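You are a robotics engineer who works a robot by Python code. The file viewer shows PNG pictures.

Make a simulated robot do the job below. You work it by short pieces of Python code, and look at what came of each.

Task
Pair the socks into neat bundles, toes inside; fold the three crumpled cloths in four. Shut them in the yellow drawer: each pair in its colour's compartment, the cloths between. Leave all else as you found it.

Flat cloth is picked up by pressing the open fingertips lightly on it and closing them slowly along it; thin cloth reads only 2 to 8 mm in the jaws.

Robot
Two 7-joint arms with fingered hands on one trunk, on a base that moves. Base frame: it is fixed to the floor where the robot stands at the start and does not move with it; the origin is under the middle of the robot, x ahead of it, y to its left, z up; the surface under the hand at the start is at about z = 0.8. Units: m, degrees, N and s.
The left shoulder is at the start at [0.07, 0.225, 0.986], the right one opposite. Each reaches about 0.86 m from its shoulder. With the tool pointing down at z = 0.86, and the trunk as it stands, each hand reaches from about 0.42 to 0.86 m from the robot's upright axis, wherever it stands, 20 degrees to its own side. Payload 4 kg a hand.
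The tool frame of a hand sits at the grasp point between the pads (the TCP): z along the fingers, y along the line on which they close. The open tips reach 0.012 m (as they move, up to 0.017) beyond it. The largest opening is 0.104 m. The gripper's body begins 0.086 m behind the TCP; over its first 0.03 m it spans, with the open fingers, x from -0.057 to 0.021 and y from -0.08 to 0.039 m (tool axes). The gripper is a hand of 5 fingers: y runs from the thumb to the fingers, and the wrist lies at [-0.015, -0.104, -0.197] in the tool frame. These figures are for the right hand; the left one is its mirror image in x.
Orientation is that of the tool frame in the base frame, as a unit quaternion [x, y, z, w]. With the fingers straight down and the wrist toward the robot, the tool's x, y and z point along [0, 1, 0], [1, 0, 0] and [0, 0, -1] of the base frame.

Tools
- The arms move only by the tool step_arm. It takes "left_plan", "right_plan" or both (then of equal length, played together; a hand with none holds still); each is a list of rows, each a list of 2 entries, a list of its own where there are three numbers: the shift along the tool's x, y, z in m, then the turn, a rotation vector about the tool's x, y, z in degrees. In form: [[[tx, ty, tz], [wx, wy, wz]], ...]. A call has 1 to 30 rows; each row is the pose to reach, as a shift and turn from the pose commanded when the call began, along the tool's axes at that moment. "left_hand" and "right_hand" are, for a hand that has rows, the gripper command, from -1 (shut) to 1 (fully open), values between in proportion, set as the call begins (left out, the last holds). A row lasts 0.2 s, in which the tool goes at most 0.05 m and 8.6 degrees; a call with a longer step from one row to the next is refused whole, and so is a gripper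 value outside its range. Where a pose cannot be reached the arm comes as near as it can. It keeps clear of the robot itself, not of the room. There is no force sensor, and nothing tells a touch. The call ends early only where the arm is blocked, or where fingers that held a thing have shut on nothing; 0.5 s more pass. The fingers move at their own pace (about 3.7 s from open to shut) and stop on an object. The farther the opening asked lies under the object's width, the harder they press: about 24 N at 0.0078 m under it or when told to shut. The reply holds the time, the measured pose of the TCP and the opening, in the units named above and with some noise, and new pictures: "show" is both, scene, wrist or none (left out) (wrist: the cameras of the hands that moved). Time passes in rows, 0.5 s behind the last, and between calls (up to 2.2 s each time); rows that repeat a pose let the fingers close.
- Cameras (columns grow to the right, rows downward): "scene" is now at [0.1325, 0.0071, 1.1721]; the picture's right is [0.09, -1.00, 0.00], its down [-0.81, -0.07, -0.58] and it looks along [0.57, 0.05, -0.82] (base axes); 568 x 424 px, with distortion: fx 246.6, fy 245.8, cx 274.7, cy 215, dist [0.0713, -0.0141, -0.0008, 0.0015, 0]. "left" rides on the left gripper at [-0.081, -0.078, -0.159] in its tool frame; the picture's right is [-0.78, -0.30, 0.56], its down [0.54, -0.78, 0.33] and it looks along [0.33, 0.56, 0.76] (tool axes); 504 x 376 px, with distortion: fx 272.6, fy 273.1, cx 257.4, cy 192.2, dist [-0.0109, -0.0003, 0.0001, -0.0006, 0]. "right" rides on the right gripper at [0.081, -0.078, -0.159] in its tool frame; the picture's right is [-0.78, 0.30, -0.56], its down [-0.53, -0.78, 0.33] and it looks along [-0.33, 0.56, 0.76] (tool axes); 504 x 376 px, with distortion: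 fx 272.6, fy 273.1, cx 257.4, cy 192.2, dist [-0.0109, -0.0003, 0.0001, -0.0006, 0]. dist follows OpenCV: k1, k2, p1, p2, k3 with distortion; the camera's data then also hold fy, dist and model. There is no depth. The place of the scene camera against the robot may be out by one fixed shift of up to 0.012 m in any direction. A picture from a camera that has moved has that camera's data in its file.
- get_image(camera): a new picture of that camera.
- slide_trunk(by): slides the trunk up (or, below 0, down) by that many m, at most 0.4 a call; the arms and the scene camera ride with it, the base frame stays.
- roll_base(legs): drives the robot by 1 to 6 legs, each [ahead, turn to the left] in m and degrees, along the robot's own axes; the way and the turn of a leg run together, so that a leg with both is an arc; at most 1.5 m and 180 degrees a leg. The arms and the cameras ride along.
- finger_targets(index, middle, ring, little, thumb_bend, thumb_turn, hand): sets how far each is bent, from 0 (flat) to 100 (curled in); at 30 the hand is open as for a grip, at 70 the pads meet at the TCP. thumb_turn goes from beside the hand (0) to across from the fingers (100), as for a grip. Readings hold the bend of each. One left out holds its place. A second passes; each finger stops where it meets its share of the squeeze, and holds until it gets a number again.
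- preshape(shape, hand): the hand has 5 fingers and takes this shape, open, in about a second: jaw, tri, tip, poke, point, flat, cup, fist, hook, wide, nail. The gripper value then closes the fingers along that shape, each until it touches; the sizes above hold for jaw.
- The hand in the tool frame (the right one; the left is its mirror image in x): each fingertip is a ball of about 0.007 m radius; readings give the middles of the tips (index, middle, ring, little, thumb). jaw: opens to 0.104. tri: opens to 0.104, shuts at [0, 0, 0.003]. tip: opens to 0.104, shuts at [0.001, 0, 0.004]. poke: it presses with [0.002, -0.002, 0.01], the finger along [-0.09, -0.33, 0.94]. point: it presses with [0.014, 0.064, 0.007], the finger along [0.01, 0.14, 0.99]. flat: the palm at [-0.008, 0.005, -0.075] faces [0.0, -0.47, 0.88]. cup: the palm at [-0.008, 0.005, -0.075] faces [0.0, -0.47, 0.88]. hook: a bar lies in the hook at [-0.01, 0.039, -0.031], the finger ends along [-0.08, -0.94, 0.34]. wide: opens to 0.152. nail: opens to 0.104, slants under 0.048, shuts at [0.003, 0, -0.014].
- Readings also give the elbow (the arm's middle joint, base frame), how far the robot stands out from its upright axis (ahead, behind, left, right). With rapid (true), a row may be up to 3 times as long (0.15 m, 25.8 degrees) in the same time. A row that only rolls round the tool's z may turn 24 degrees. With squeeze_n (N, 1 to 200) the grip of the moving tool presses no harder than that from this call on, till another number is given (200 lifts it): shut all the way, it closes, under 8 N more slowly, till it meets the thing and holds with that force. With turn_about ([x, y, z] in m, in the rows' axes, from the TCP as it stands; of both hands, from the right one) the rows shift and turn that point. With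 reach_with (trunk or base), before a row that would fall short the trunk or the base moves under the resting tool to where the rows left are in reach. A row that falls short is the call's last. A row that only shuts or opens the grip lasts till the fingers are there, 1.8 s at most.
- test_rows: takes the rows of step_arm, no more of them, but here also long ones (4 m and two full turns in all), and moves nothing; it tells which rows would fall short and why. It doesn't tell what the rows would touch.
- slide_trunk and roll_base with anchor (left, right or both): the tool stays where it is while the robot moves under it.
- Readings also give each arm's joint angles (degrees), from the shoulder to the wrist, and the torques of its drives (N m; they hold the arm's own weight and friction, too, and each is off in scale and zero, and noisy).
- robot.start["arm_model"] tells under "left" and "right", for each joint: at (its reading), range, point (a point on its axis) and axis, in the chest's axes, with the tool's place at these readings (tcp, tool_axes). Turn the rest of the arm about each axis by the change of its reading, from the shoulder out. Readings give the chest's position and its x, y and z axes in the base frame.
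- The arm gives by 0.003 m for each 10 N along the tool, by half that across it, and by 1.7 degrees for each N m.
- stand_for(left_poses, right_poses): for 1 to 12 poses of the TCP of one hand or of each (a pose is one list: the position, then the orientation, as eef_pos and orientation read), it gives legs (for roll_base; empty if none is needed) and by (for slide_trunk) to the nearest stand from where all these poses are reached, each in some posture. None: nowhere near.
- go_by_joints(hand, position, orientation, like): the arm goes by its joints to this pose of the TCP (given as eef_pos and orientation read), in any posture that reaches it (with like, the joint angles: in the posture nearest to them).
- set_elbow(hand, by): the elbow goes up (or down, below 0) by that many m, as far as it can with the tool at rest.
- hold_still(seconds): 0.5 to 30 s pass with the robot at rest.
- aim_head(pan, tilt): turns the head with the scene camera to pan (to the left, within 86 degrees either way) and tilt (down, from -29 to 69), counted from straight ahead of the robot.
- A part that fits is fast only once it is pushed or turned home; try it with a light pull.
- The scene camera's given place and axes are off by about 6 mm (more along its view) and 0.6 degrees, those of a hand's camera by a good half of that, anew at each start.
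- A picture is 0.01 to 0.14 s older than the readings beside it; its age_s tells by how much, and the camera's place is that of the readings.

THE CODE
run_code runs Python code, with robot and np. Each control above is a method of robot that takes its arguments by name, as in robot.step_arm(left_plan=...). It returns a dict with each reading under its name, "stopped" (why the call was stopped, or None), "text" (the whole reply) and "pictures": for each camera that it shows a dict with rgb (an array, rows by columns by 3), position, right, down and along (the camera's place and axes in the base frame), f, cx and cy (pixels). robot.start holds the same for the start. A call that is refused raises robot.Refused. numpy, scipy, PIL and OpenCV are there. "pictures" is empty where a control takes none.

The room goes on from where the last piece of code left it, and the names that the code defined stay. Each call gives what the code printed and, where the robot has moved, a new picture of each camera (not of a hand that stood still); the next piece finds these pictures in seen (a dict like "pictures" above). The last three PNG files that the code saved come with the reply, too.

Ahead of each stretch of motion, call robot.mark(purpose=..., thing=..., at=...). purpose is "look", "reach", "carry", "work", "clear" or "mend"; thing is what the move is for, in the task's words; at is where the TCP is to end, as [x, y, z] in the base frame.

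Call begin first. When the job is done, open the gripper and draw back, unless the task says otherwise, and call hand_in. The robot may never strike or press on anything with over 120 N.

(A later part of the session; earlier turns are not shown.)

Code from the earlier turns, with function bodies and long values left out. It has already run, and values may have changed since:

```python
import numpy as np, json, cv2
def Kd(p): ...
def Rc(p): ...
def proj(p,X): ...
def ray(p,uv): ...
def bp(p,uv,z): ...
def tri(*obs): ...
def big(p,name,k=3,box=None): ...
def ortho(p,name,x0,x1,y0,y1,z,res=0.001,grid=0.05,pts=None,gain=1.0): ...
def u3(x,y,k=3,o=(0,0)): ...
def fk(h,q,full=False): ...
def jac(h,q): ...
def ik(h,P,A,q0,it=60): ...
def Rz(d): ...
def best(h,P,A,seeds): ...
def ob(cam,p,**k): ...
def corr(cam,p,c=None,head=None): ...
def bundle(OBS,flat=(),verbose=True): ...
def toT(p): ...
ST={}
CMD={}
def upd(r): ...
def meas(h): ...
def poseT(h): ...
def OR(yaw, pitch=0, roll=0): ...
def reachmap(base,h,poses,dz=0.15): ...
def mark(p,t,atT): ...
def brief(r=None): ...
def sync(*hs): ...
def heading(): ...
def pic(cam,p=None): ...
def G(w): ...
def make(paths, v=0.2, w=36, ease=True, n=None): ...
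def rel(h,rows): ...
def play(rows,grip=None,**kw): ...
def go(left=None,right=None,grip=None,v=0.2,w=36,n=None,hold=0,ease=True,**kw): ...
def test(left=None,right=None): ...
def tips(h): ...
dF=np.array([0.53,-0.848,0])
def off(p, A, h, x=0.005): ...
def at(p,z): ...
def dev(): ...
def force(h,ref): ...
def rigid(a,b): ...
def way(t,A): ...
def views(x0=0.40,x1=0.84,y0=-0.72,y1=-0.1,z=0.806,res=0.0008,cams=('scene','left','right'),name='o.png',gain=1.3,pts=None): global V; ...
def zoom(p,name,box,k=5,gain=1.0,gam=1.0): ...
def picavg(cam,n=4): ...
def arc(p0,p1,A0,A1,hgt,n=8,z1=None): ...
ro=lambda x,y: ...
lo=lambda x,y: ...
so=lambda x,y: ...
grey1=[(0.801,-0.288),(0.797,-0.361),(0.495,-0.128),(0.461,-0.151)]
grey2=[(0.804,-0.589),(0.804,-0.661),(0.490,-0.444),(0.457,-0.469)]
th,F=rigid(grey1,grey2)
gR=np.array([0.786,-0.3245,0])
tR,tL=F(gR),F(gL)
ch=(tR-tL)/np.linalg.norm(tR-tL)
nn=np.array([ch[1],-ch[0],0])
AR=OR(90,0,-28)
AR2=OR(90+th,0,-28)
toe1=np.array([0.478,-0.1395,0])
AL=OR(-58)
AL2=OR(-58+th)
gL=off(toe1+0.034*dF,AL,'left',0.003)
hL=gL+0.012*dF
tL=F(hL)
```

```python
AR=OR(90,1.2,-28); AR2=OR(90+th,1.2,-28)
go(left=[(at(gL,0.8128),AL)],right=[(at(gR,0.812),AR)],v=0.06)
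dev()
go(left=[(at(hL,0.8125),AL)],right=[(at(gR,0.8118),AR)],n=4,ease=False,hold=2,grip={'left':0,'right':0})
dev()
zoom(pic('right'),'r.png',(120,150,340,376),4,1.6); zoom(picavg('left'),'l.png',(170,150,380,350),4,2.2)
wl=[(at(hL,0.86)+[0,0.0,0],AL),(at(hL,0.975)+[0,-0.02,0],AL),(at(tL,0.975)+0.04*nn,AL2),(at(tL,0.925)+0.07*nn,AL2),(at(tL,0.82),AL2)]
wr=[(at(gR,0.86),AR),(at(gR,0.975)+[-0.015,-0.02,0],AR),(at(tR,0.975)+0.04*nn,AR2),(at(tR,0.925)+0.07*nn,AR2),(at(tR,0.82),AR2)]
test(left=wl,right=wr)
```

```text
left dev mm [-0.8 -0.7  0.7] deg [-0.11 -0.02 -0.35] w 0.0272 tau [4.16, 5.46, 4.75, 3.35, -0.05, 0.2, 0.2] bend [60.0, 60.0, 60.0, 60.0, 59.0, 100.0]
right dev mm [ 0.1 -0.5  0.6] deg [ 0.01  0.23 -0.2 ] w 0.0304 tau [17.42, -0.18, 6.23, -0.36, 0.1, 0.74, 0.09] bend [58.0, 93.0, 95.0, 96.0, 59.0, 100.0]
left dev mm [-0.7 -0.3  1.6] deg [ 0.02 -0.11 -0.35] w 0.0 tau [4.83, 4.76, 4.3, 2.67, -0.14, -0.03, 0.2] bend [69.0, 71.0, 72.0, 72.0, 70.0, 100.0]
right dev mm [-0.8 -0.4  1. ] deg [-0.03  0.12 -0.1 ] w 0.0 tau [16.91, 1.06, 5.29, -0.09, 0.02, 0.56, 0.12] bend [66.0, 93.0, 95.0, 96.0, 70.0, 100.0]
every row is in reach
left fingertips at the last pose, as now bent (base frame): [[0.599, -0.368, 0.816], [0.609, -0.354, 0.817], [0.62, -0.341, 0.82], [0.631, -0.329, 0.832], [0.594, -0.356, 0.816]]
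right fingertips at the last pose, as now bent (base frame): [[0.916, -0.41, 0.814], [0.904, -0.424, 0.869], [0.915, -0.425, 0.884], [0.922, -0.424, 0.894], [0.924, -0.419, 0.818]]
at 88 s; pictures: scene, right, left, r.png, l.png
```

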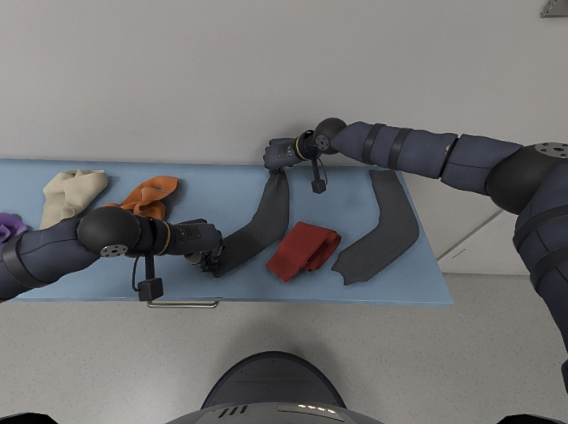

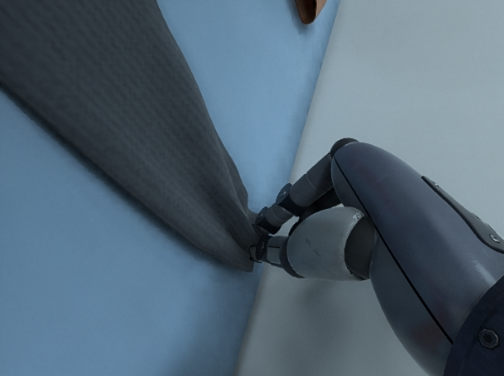

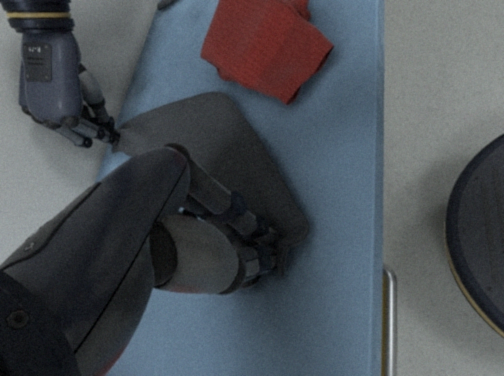

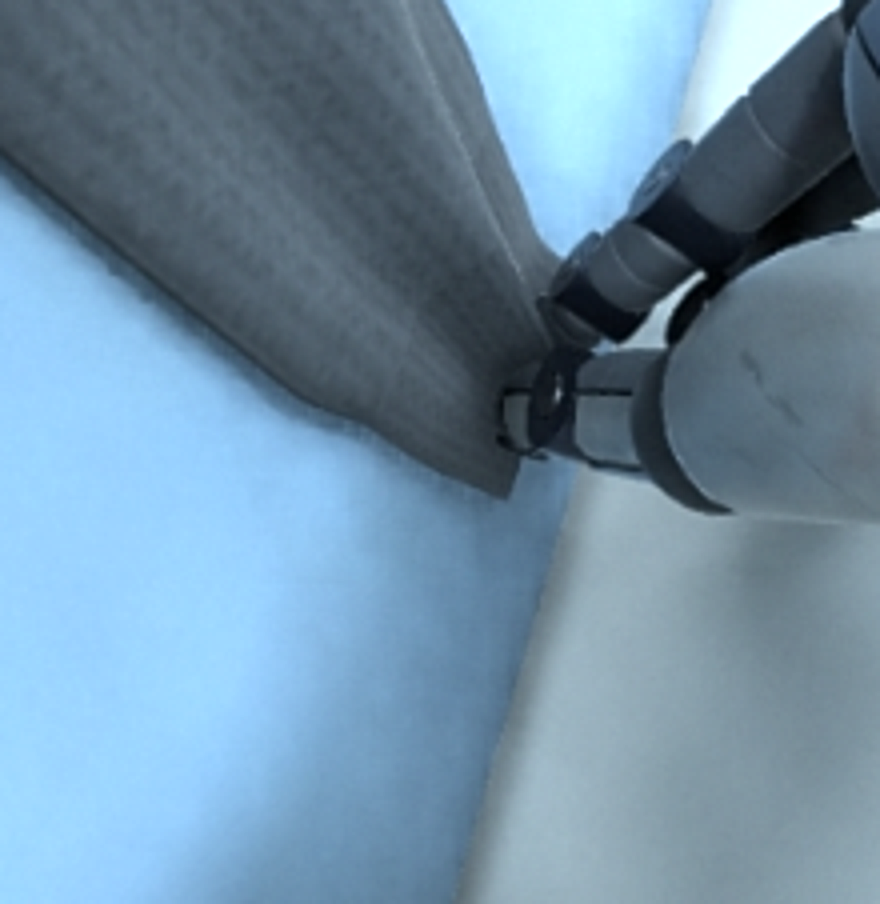

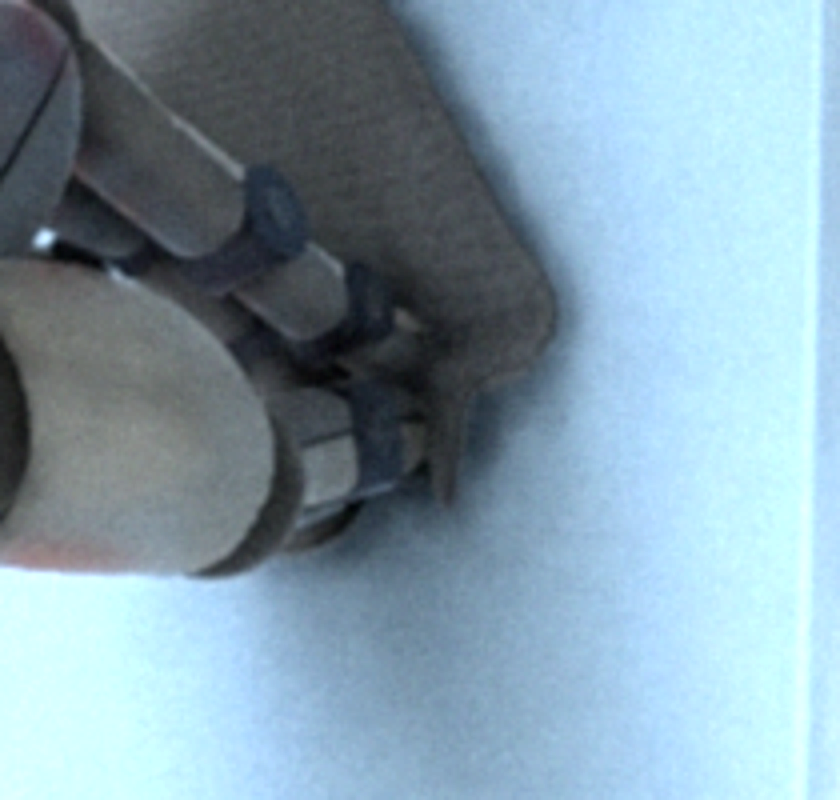

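```python
mark("carry","grey sock",at(tR,0.82))
go(left=wl[:2],right=wr[:2],v=0.13)
zoom(pic('scene'),'s.png',(130,90,450,310),4,1.4); zoom(picavg('left'),'l.png',(0,0,400,376),3,1.8); dev()
```

```text
left dev mm [-0.5  0.1  0.1] deg [-0.02  0.11 -0.2 ] w 0.0 tau [7.02, 3.15, 5.6, 0.48, -0.22, 0.54, 0.18] bend [68.0, 72.0, 72.0, 72.0, 70.0, 100.0]
right dev mm [0.3 0.  0. ] deg [-0.13  0.24 -0.12] w 0.0 tau [16.88, 0.32, 6.99, -1.1, 0.12, 0.86, 0.07] bend [66.0, 100.0, 100.0, 100.0, 70.0, 100.0]
at 91 s; pictures: scene, right, left, s.png, l.png
```

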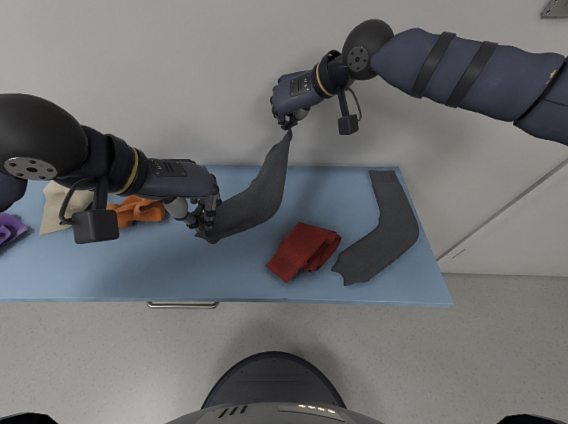

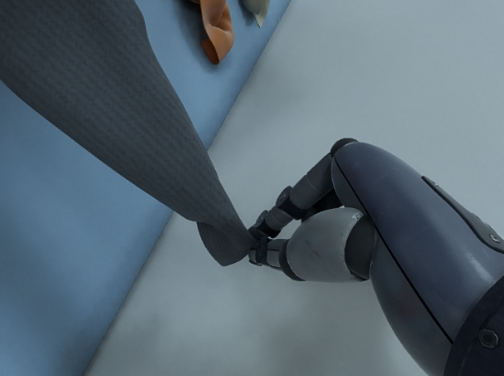

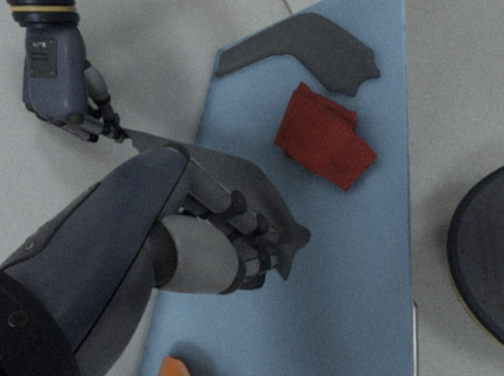

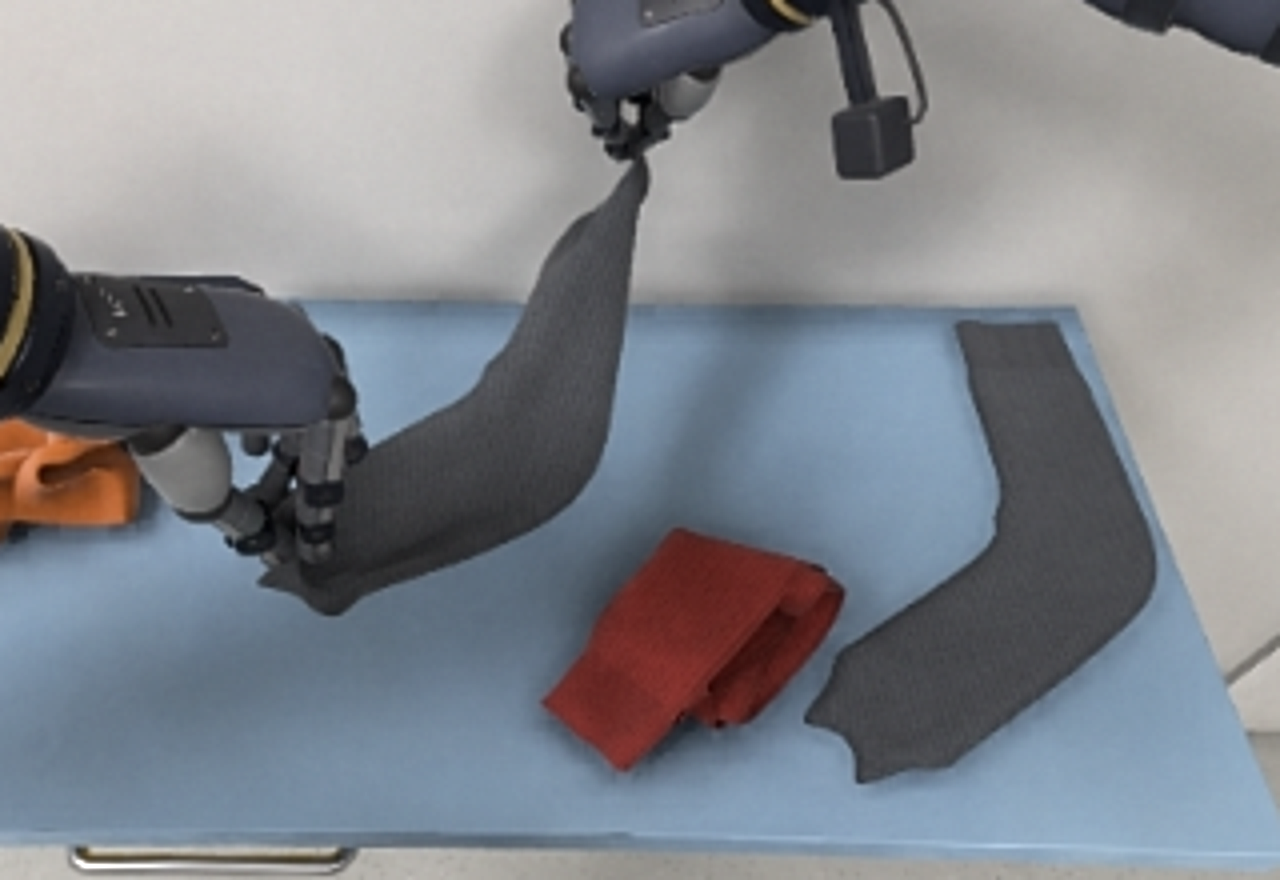

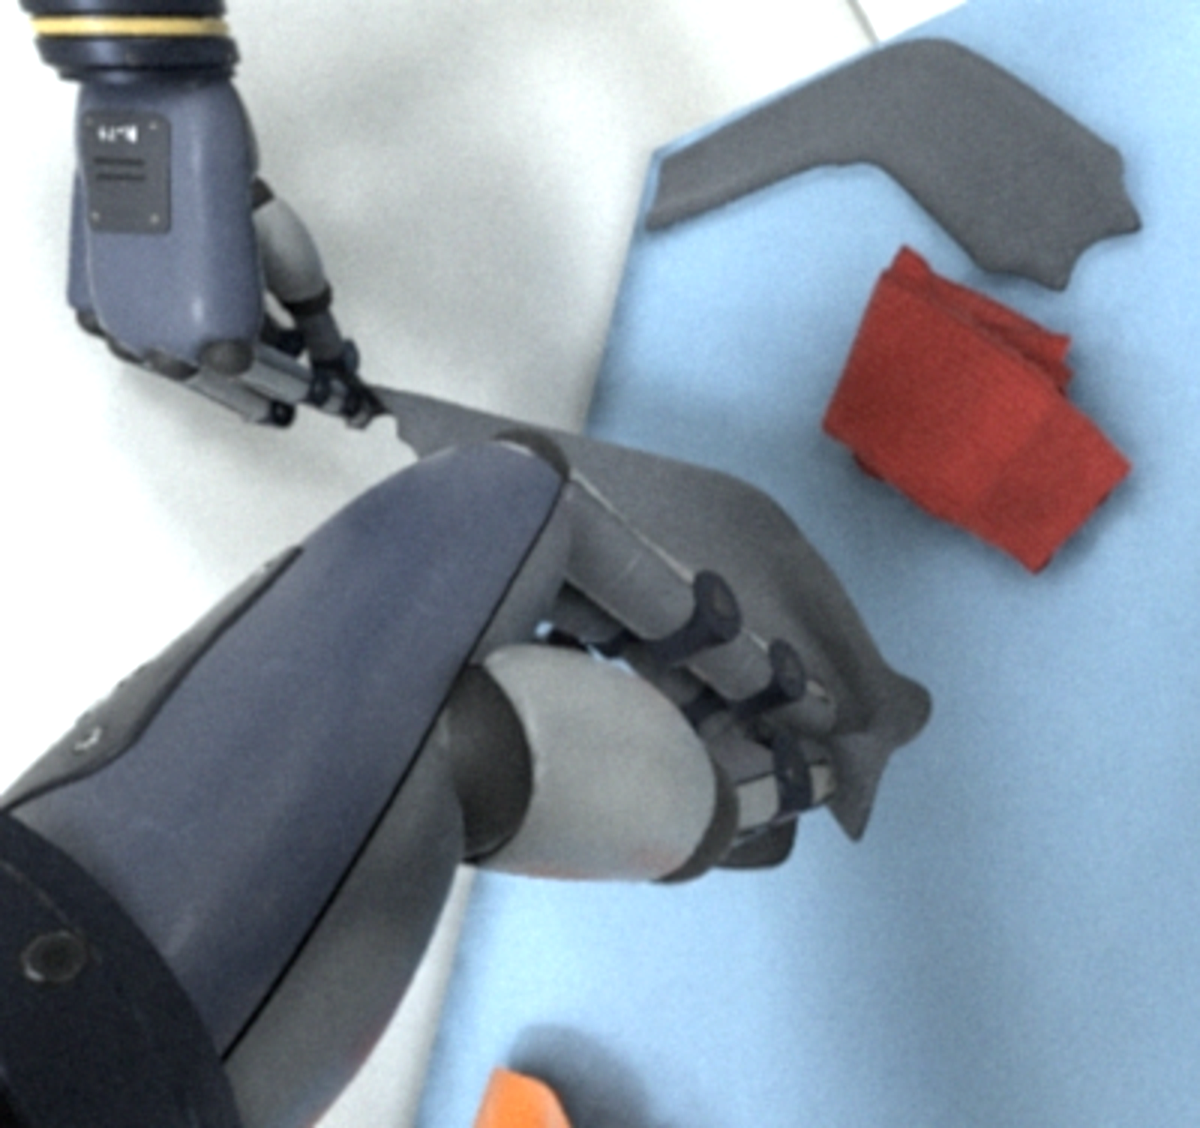

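```python
Rx=picavg('right'); Lx=picavg('left'); Sx=picavg('scene')
zoom(Rx,'r.png',(150,150,310,310),7,1.9); zoom(Lx,'l.png',(90,100,190,180),10,1.7); zoom(Sx,'s.png',(250,105,320,175),12,1.5)
```

```text
at 91 s; pictures: r.png, l.png, s.png
```

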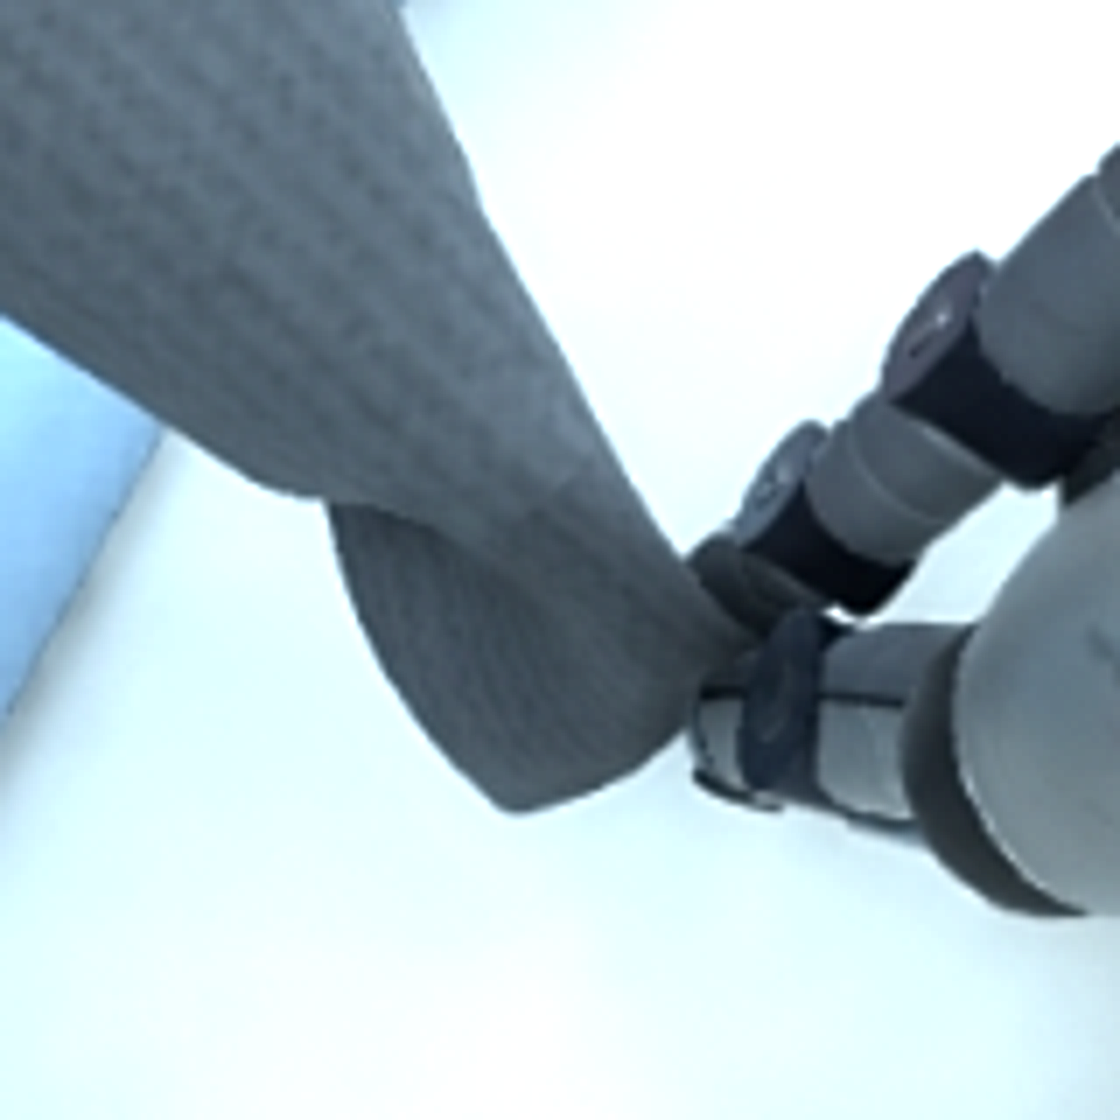

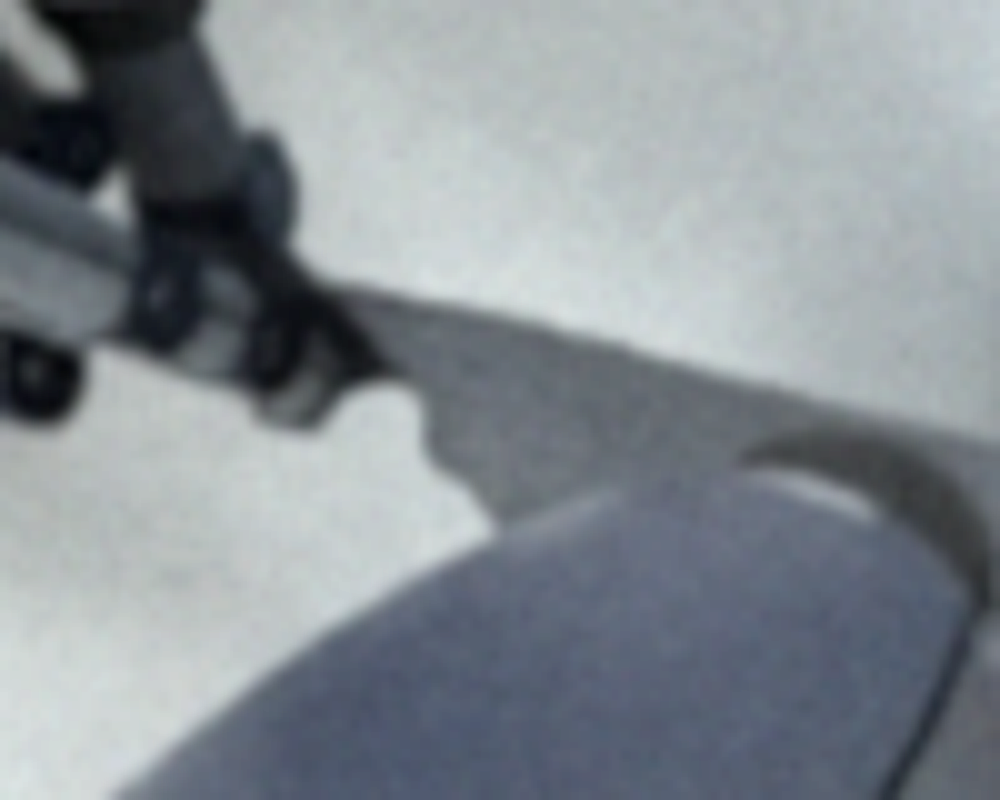

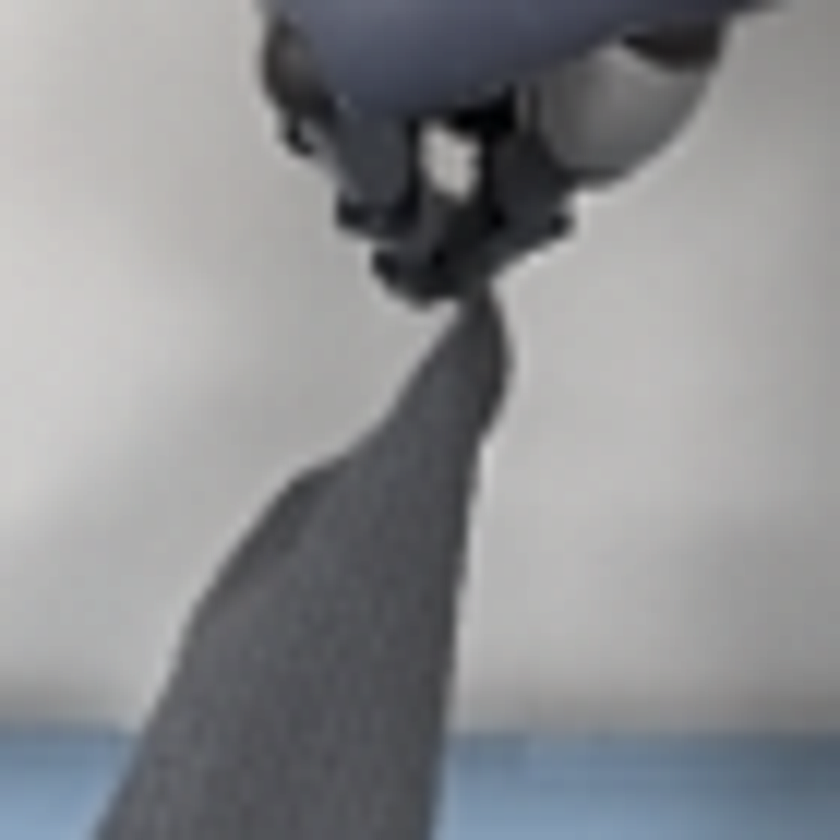

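```python
print(ST['right_fingertips'],tips('right').round(4)[[0,4]],poseT('left')[0])
print('hang corner',tri((Rx,u3(512,812,7,(150,150))),(Lx,u3(428,450,10,(90,100)))))
print('band edge',tri((Rx,u3(275,490,7,(150,150))),(Sx,u3(300,475,12,(250,105)))))
for z in (0.86,0.88,0.9,0.92,0.94):
    X=bp(Sx,u3(585,495,4,(130,90)),z)[0]; print(X.round(3),(proj(Lx,X)[0]*3).round(),proj(Rx,X)[0].round())
for z in (0.88,0.9,0.92,0.94,0.96):
    X=bp(Sx,u3(470,395,4,(130,90)),z)[0]; print('inner',X.round(3),(proj(Lx,X)[0]*3).round(),proj(Rx,X)[0].round())
```

```text
[[0.003, 0.005, 0.0049], [-0.0084, -0.0027, -0.0587], [-0.0249, -0.0051, -0.0642], [-0.0368, -0.0068, -0.0699], [-0.0036, -0.0062, 0.0037]] [[ 0.7709 -0.3394  0.9694]
 [ 0.7762 -0.3507  0.9733]] [ 0.49934781 -0.20001766  0.9751    ]
hang corner (array([ 0.8029, -0.3511,  0.9328]), [0.0039, 0.0039])
band edge (array([ 0.7812, -0.3184,  0.9025]), [0.0111, 0.0111])
[ 0.604 -0.32   0.86 ] [768. 503.] [-27.  49.]
[ 0.59 -0.32  0.88] [769. 481.] [-45.   9.]
[ 0.576 -0.32   0.9  ] [771. 456.] [-69. -43.]
[ 0.561 -0.32   0.92 ] [772. 427.] [-10000. -10000.]
[ 0.547 -0.32   0.94 ] [774. 393.] [-10000. -10000.]
inner [ 0.662 -0.25   0.88 ] [616. 638.] [132.  68.]
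inner [ 0.645 -0.254  0.9  ] [614. 618.] [129.  40.]
inner [ 0.627 -0.257  0.92 ] [612. 594.] [126.   5.]
inner [ 0.61 -0.26  0.94] [609. 567.] [122. -40.]
inner [ 0.592 -0.263  0.96 ] [606. 535.] [ 116. -101.]
at 91 s; pictures: none, as the robot has not moved
```

```python
tL2=tL-0.004*dF
def way(t,A,ze,du=0): return [(at(t,0.965)+0.03*nn,A),(at(t,0.905)+0.048*nn,A),(at(t,0.872)+0.024*nn,A),(at(t,max(ze,0.842)+0.004)+0.007*nn+[du*0.7,0,0],A),(at(t,ze)+[du,0,0],A)]
go(left=way(tL2,AL2,0.819),right=way(tR,AR2,0.843,0.0),v=0.12)
dev()
views(0.42,0.84,-0.72,-0.38,0.806,0.0006,gain=1.6)
zoom(V['right'],'r.png',(0,0,330,376),3,1.7)
```

```text
left dev mm [-1.2 -0.1 -0. ] deg [-0.11 -0.02  0.09] w 0.0 tau [9.7, -1.32, 6.93, 2.82, -0.44, 0.11, 0.24] bend [68.0, 72.0, 72.0, 72.0, 70.0, 100.0]
right dev mm [ 0.1 -0.4 -0.4] deg [-0.13 -0.13  0.15] w 0.0 tau [15.28, 3.16, 6.1, 0.12, 0.65, 0.41, 0.07] bend [67.0, 100.0, 100.0, 100.0, 70.0, 100.0]
at 96 s; pictures: scene, right, left, o.png, r.png
```

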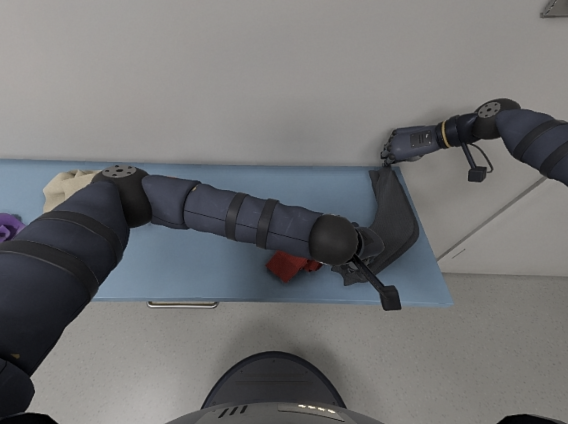

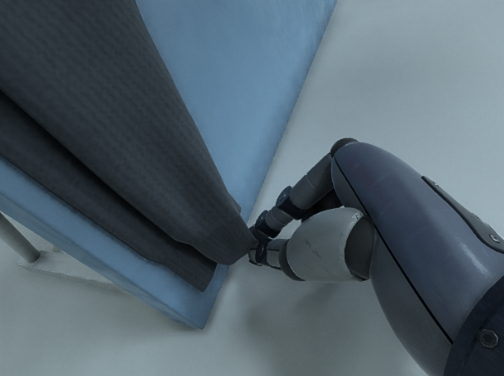

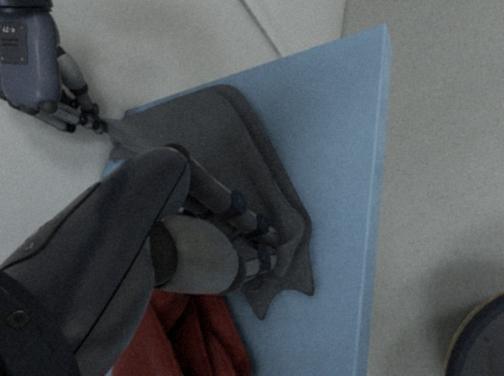

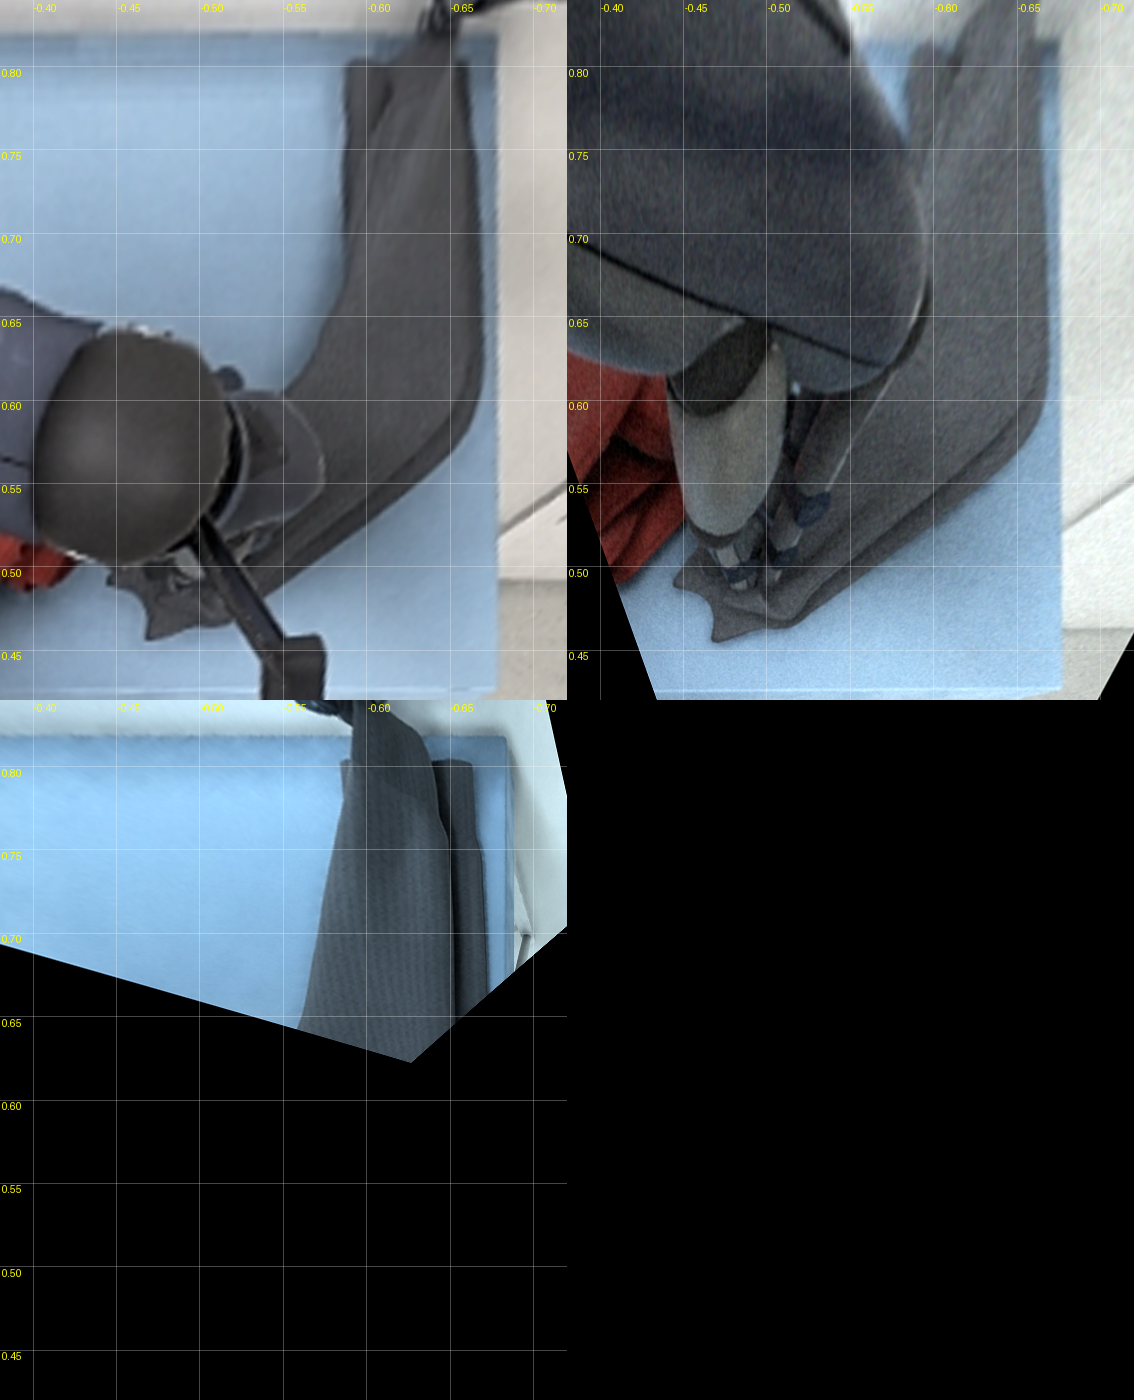

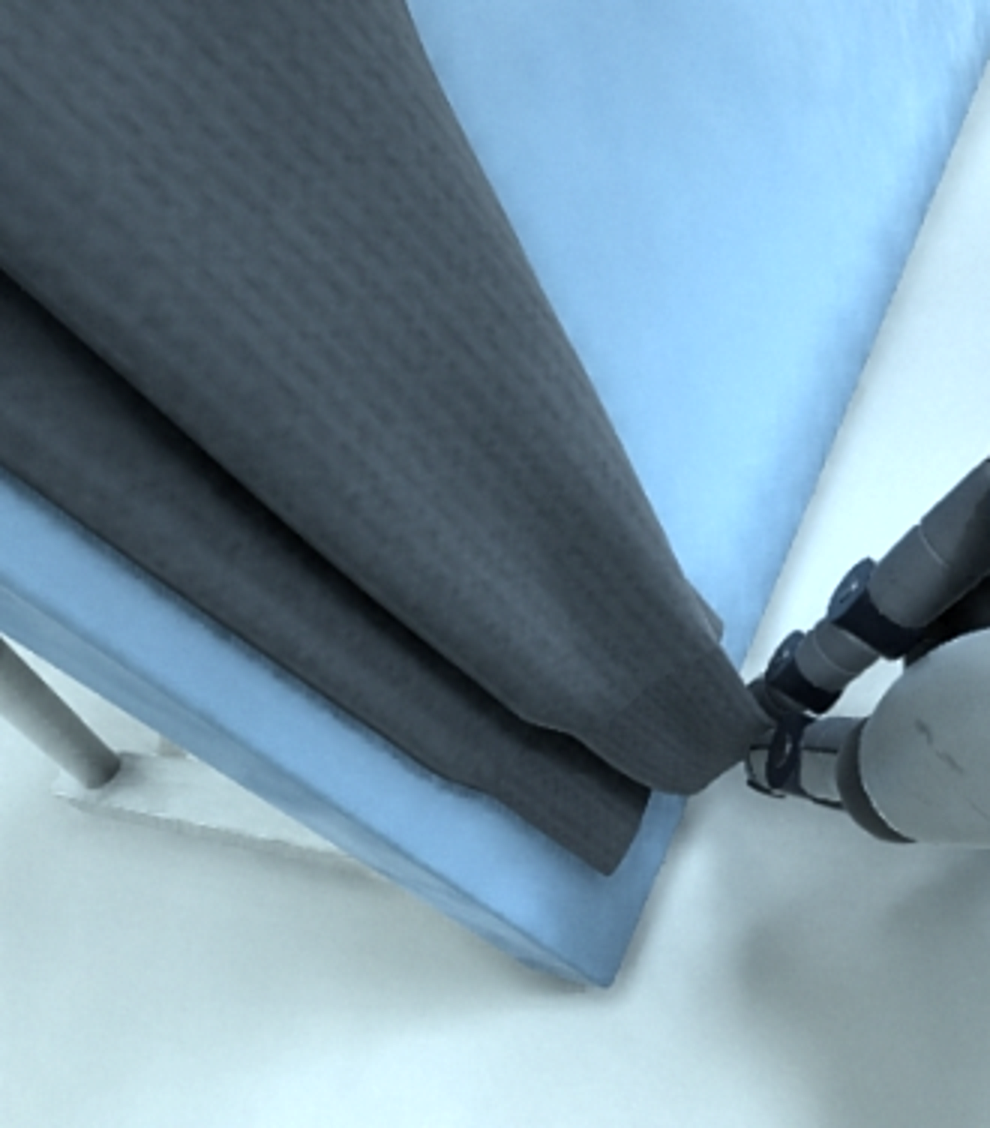

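```python
dF2=Rz(th)@dF; pL=CMD['left'][0].copy(); pR=CMD['right'][0].copy()
mark("clear","grey sock",(0.76,-0.62,0.87))
go(left=[(at(pL-0.014*dF2,0.8175),AL2)],right=[(pR+[-0.004,-0.003,-0.003],AR2)],n=6,ease=False,grip={'left':0.036,'right':0.034})
mark("reach","grey socks' toes",(0.52,-0.50,0.88))
go(left=[(at(pL-0.016*dF2,0.87),AL2),((0.50,-0.33,0.91),OR(-55)),((0.50,-0.20,0.92),OR(-55))],right=[(pR+[-0.012,-0.003,0.03],AR2),((0.68,-0.60,0.89),OR(65,0,-15)),((0.53,-0.53,0.89),OR(36))],v=0.16)
views(0.42,0.84,-0.72,-0.28,0.806,0.0006,gain=1.6)
zoom(V['right'],'r.png',(50,120,350,376),4,1.9)
```

```text
at 101 s; pictures: scene, right, left, o.png, r.png
```

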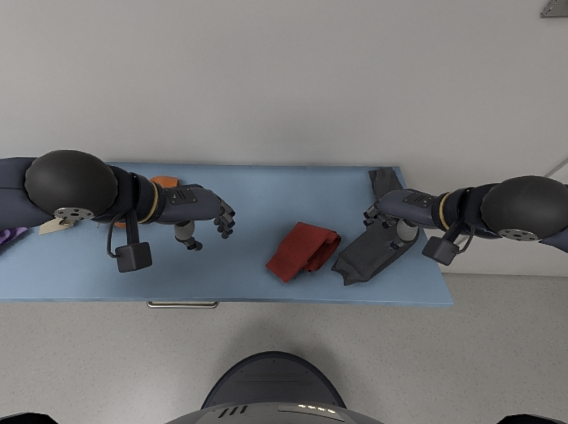

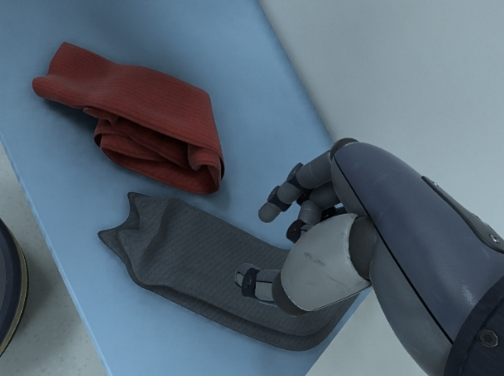

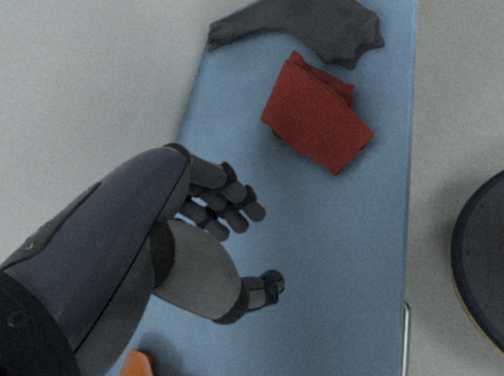

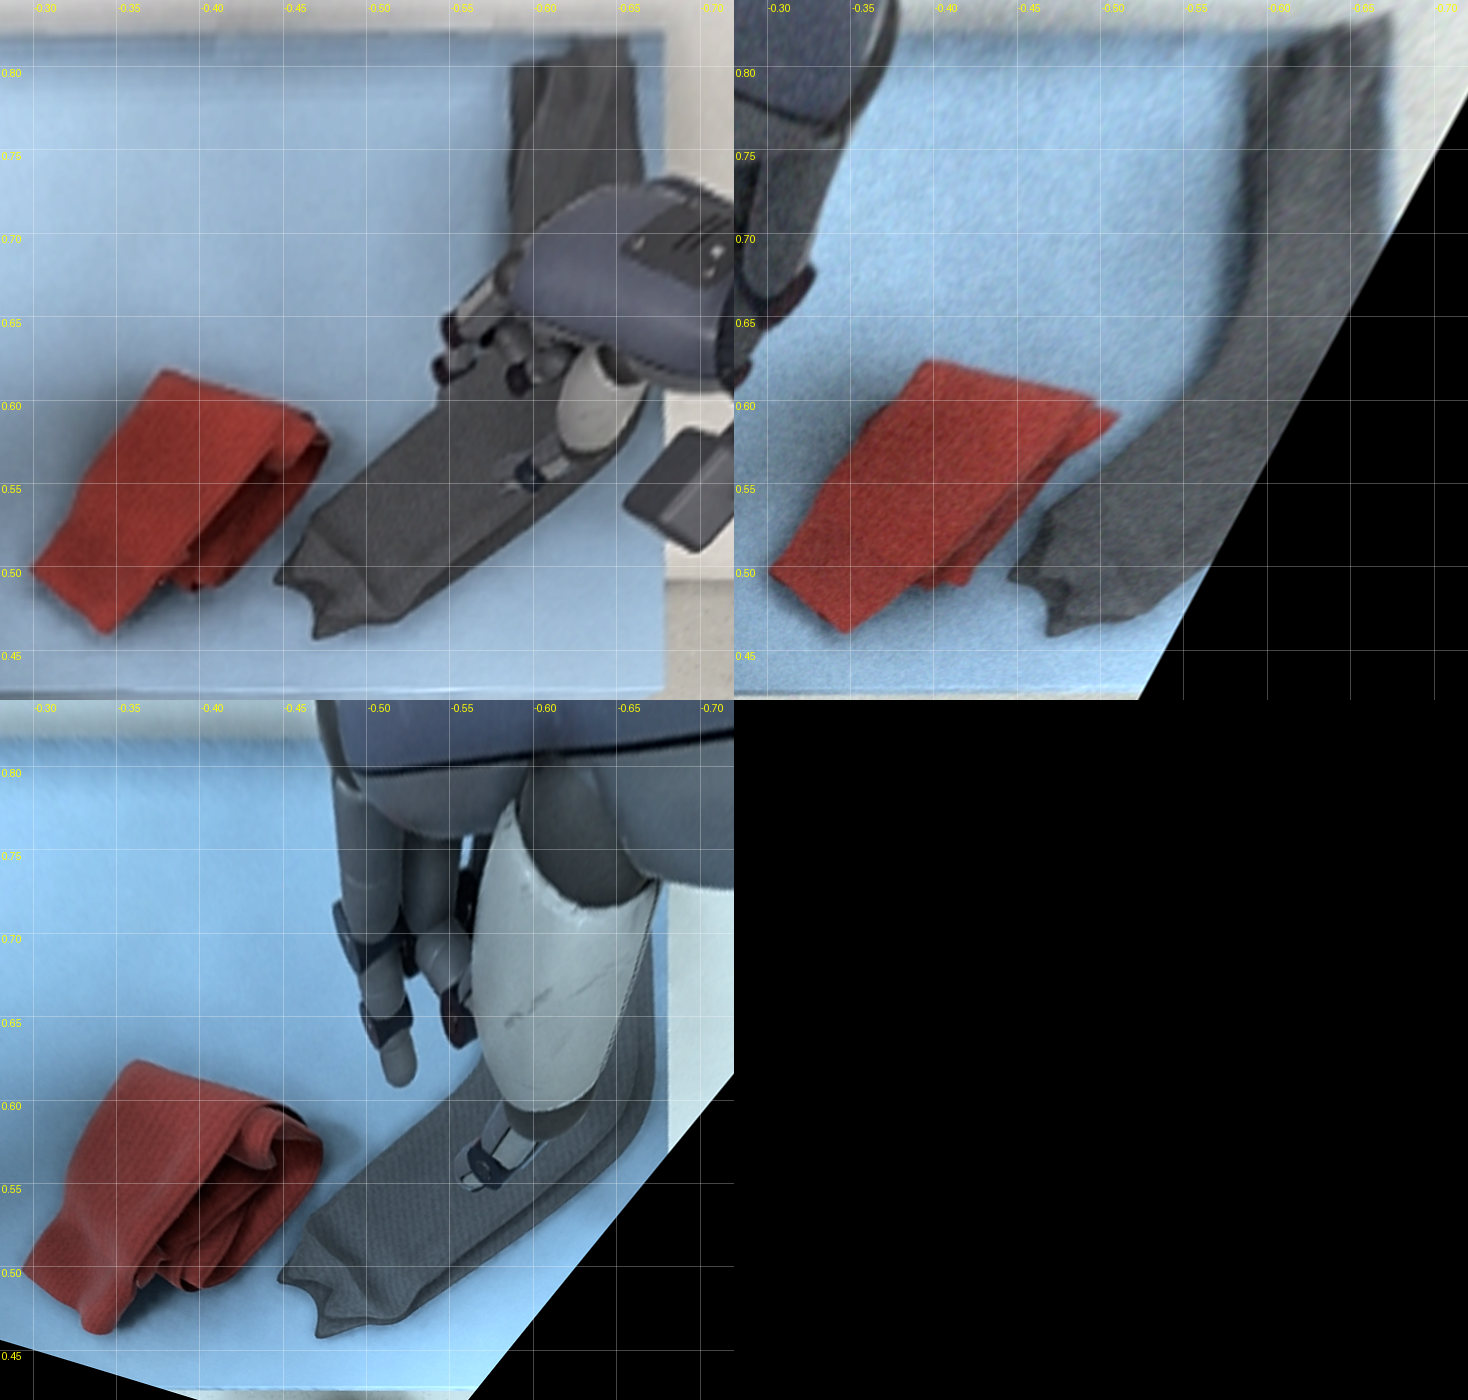

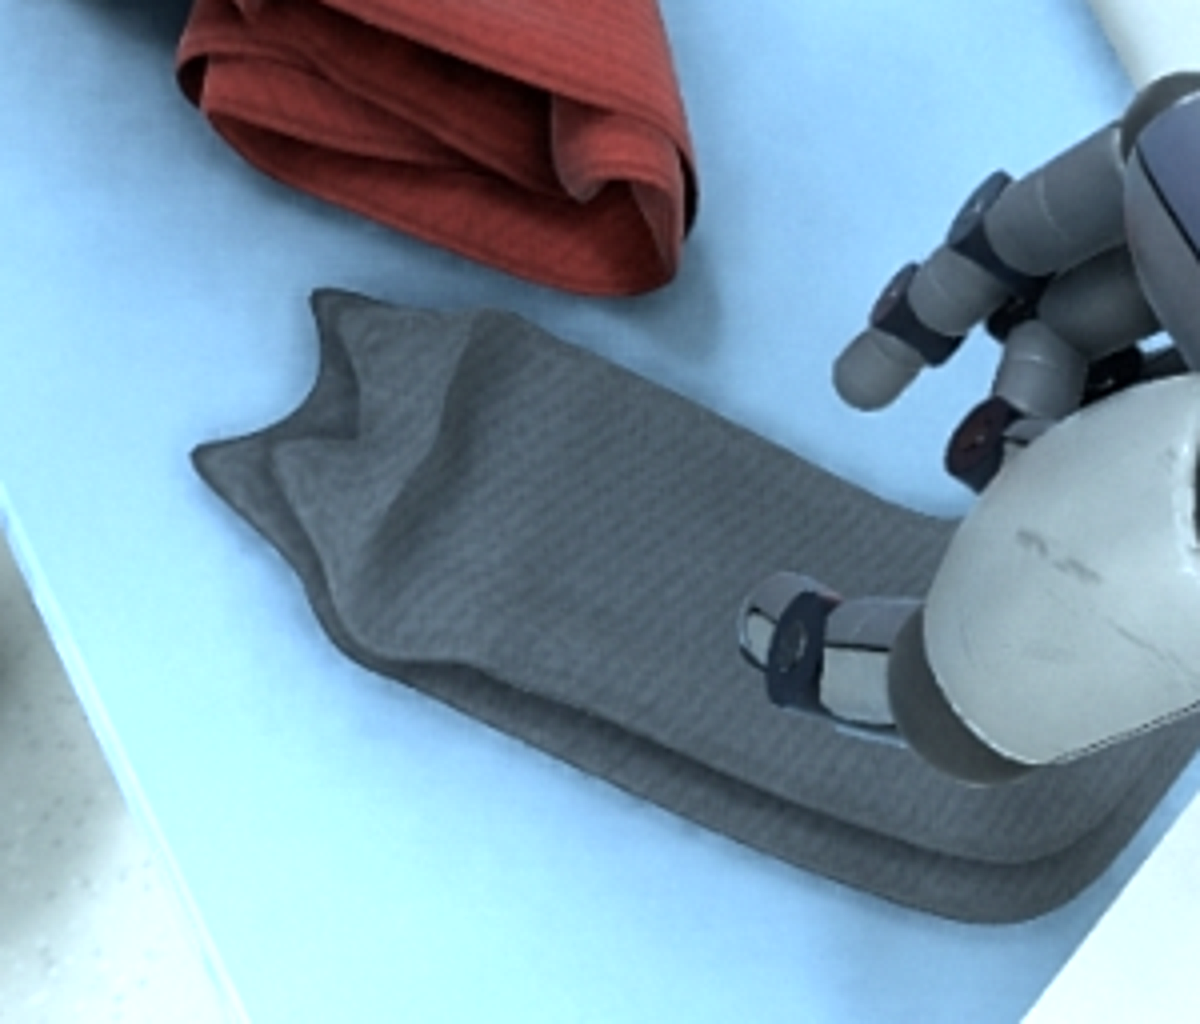

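```python
A1=OR(35,1.2,-10); g=np.array([0.4900,-0.4790,0.8128]); A2=OR(58,0,30); p1=np.array([0.614,-0.605,0.834])
test(right=[(g,A1)]+arc(g,p1,A1,A2,0.06))
mark("reach","grey socks' toes",g)
go(right=[(at(g,0.85),A1),(g,A1)],v=0.1,grip={'right':0.03})
dev()
mark("work","grey socks' toes",p1)
go(right=[(g-[0,0,0.0003],A1)],n=1,hold=4,grip={'right':0})
dev(); print(ST['right_fingertips'])
zoom(pic('right'),'r.png',(150,150,350,350),5,1.9)
```

```text
right hand would fall short: row 1, 2 (row 1: joint 4 at its end (1 is at the shoulder); short by 0.055 m and 5.0 degrees; another posture of the arm reaches the last pose; with reach_with the robot looks for a place from which the rows are in reach)
right fingertips at the last pose, as now bent (base frame): [[0.747, -0.415, 0.831], [0.77, -0.452, 0.871], [0.786, -0.46, 0.869], [0.799, -0.466, 0.869], [0.733, -0.462, 0.831]]
!! None ['right hand out of reach, approached as far as the arm can: row 2 (row 2: joint 4 at its end (1 is at the shoulder); short by 0.013 m and 1.0 degrees)', "right joints allow a turn about the tool's z of: [0.0, -230.0]"]
left dev mm [-0.7 -0.5  0.4] deg [-0.11 -0.02  0.03] w 0.0365 tau [6.51, 1.14, 5.85, 0.78, -0.31, 0.5, 0.22] bend [56.0, 56.0, 56.0, 56.0, 56.0, 100.0]
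right dev mm [0. 0. 0.] deg [0. 0. 0.] w 0.0291 tau [7.92, 1.44, 4.74, 0.42, -0.37, 0.65, -0.01] bend [57.0, 93.0, 95.0, 96.0, 58.0, 100.0]
!! None ['right hand out of reach, approached as far as the arm can: row 1 (row 1: joint 4 at its end (1 is at the shoulder); short by 0.035 m and 4.0 degrees)', "right joints allow a turn about the tool's z of: [0.0, -230.0]"]
left dev mm [-0.8 -0.5  0.4] deg [-0.11 -0.02  0.03] w 0.0365 tau [6.56, 1.36, 5.91, 0.73, -0.31, 0.48, 0.22] bend [56.0, 56.0, 56.0, 56.0, 56.0, 100.0]
right dev mm [0. 0. 0.] deg [0. 0. 0.] w 0.0192 tau [7.92, 1.78, 4.8, 0.74, -0.44, 0.56, 0.01] bend [62.0, 93.0, 95.0, 96.0, 62.0, 100.0]
[[0.0014, 0.0157, 0.0039], [-0.0089, -0.0039, -0.047], [-0.0253, -0.0067, -0.0565], [-0.0365, -0.0079, -0.0616], [-0.0001, -0.0177, 0.0031]]
at 103 s; pictures: scene, right, r.png
```

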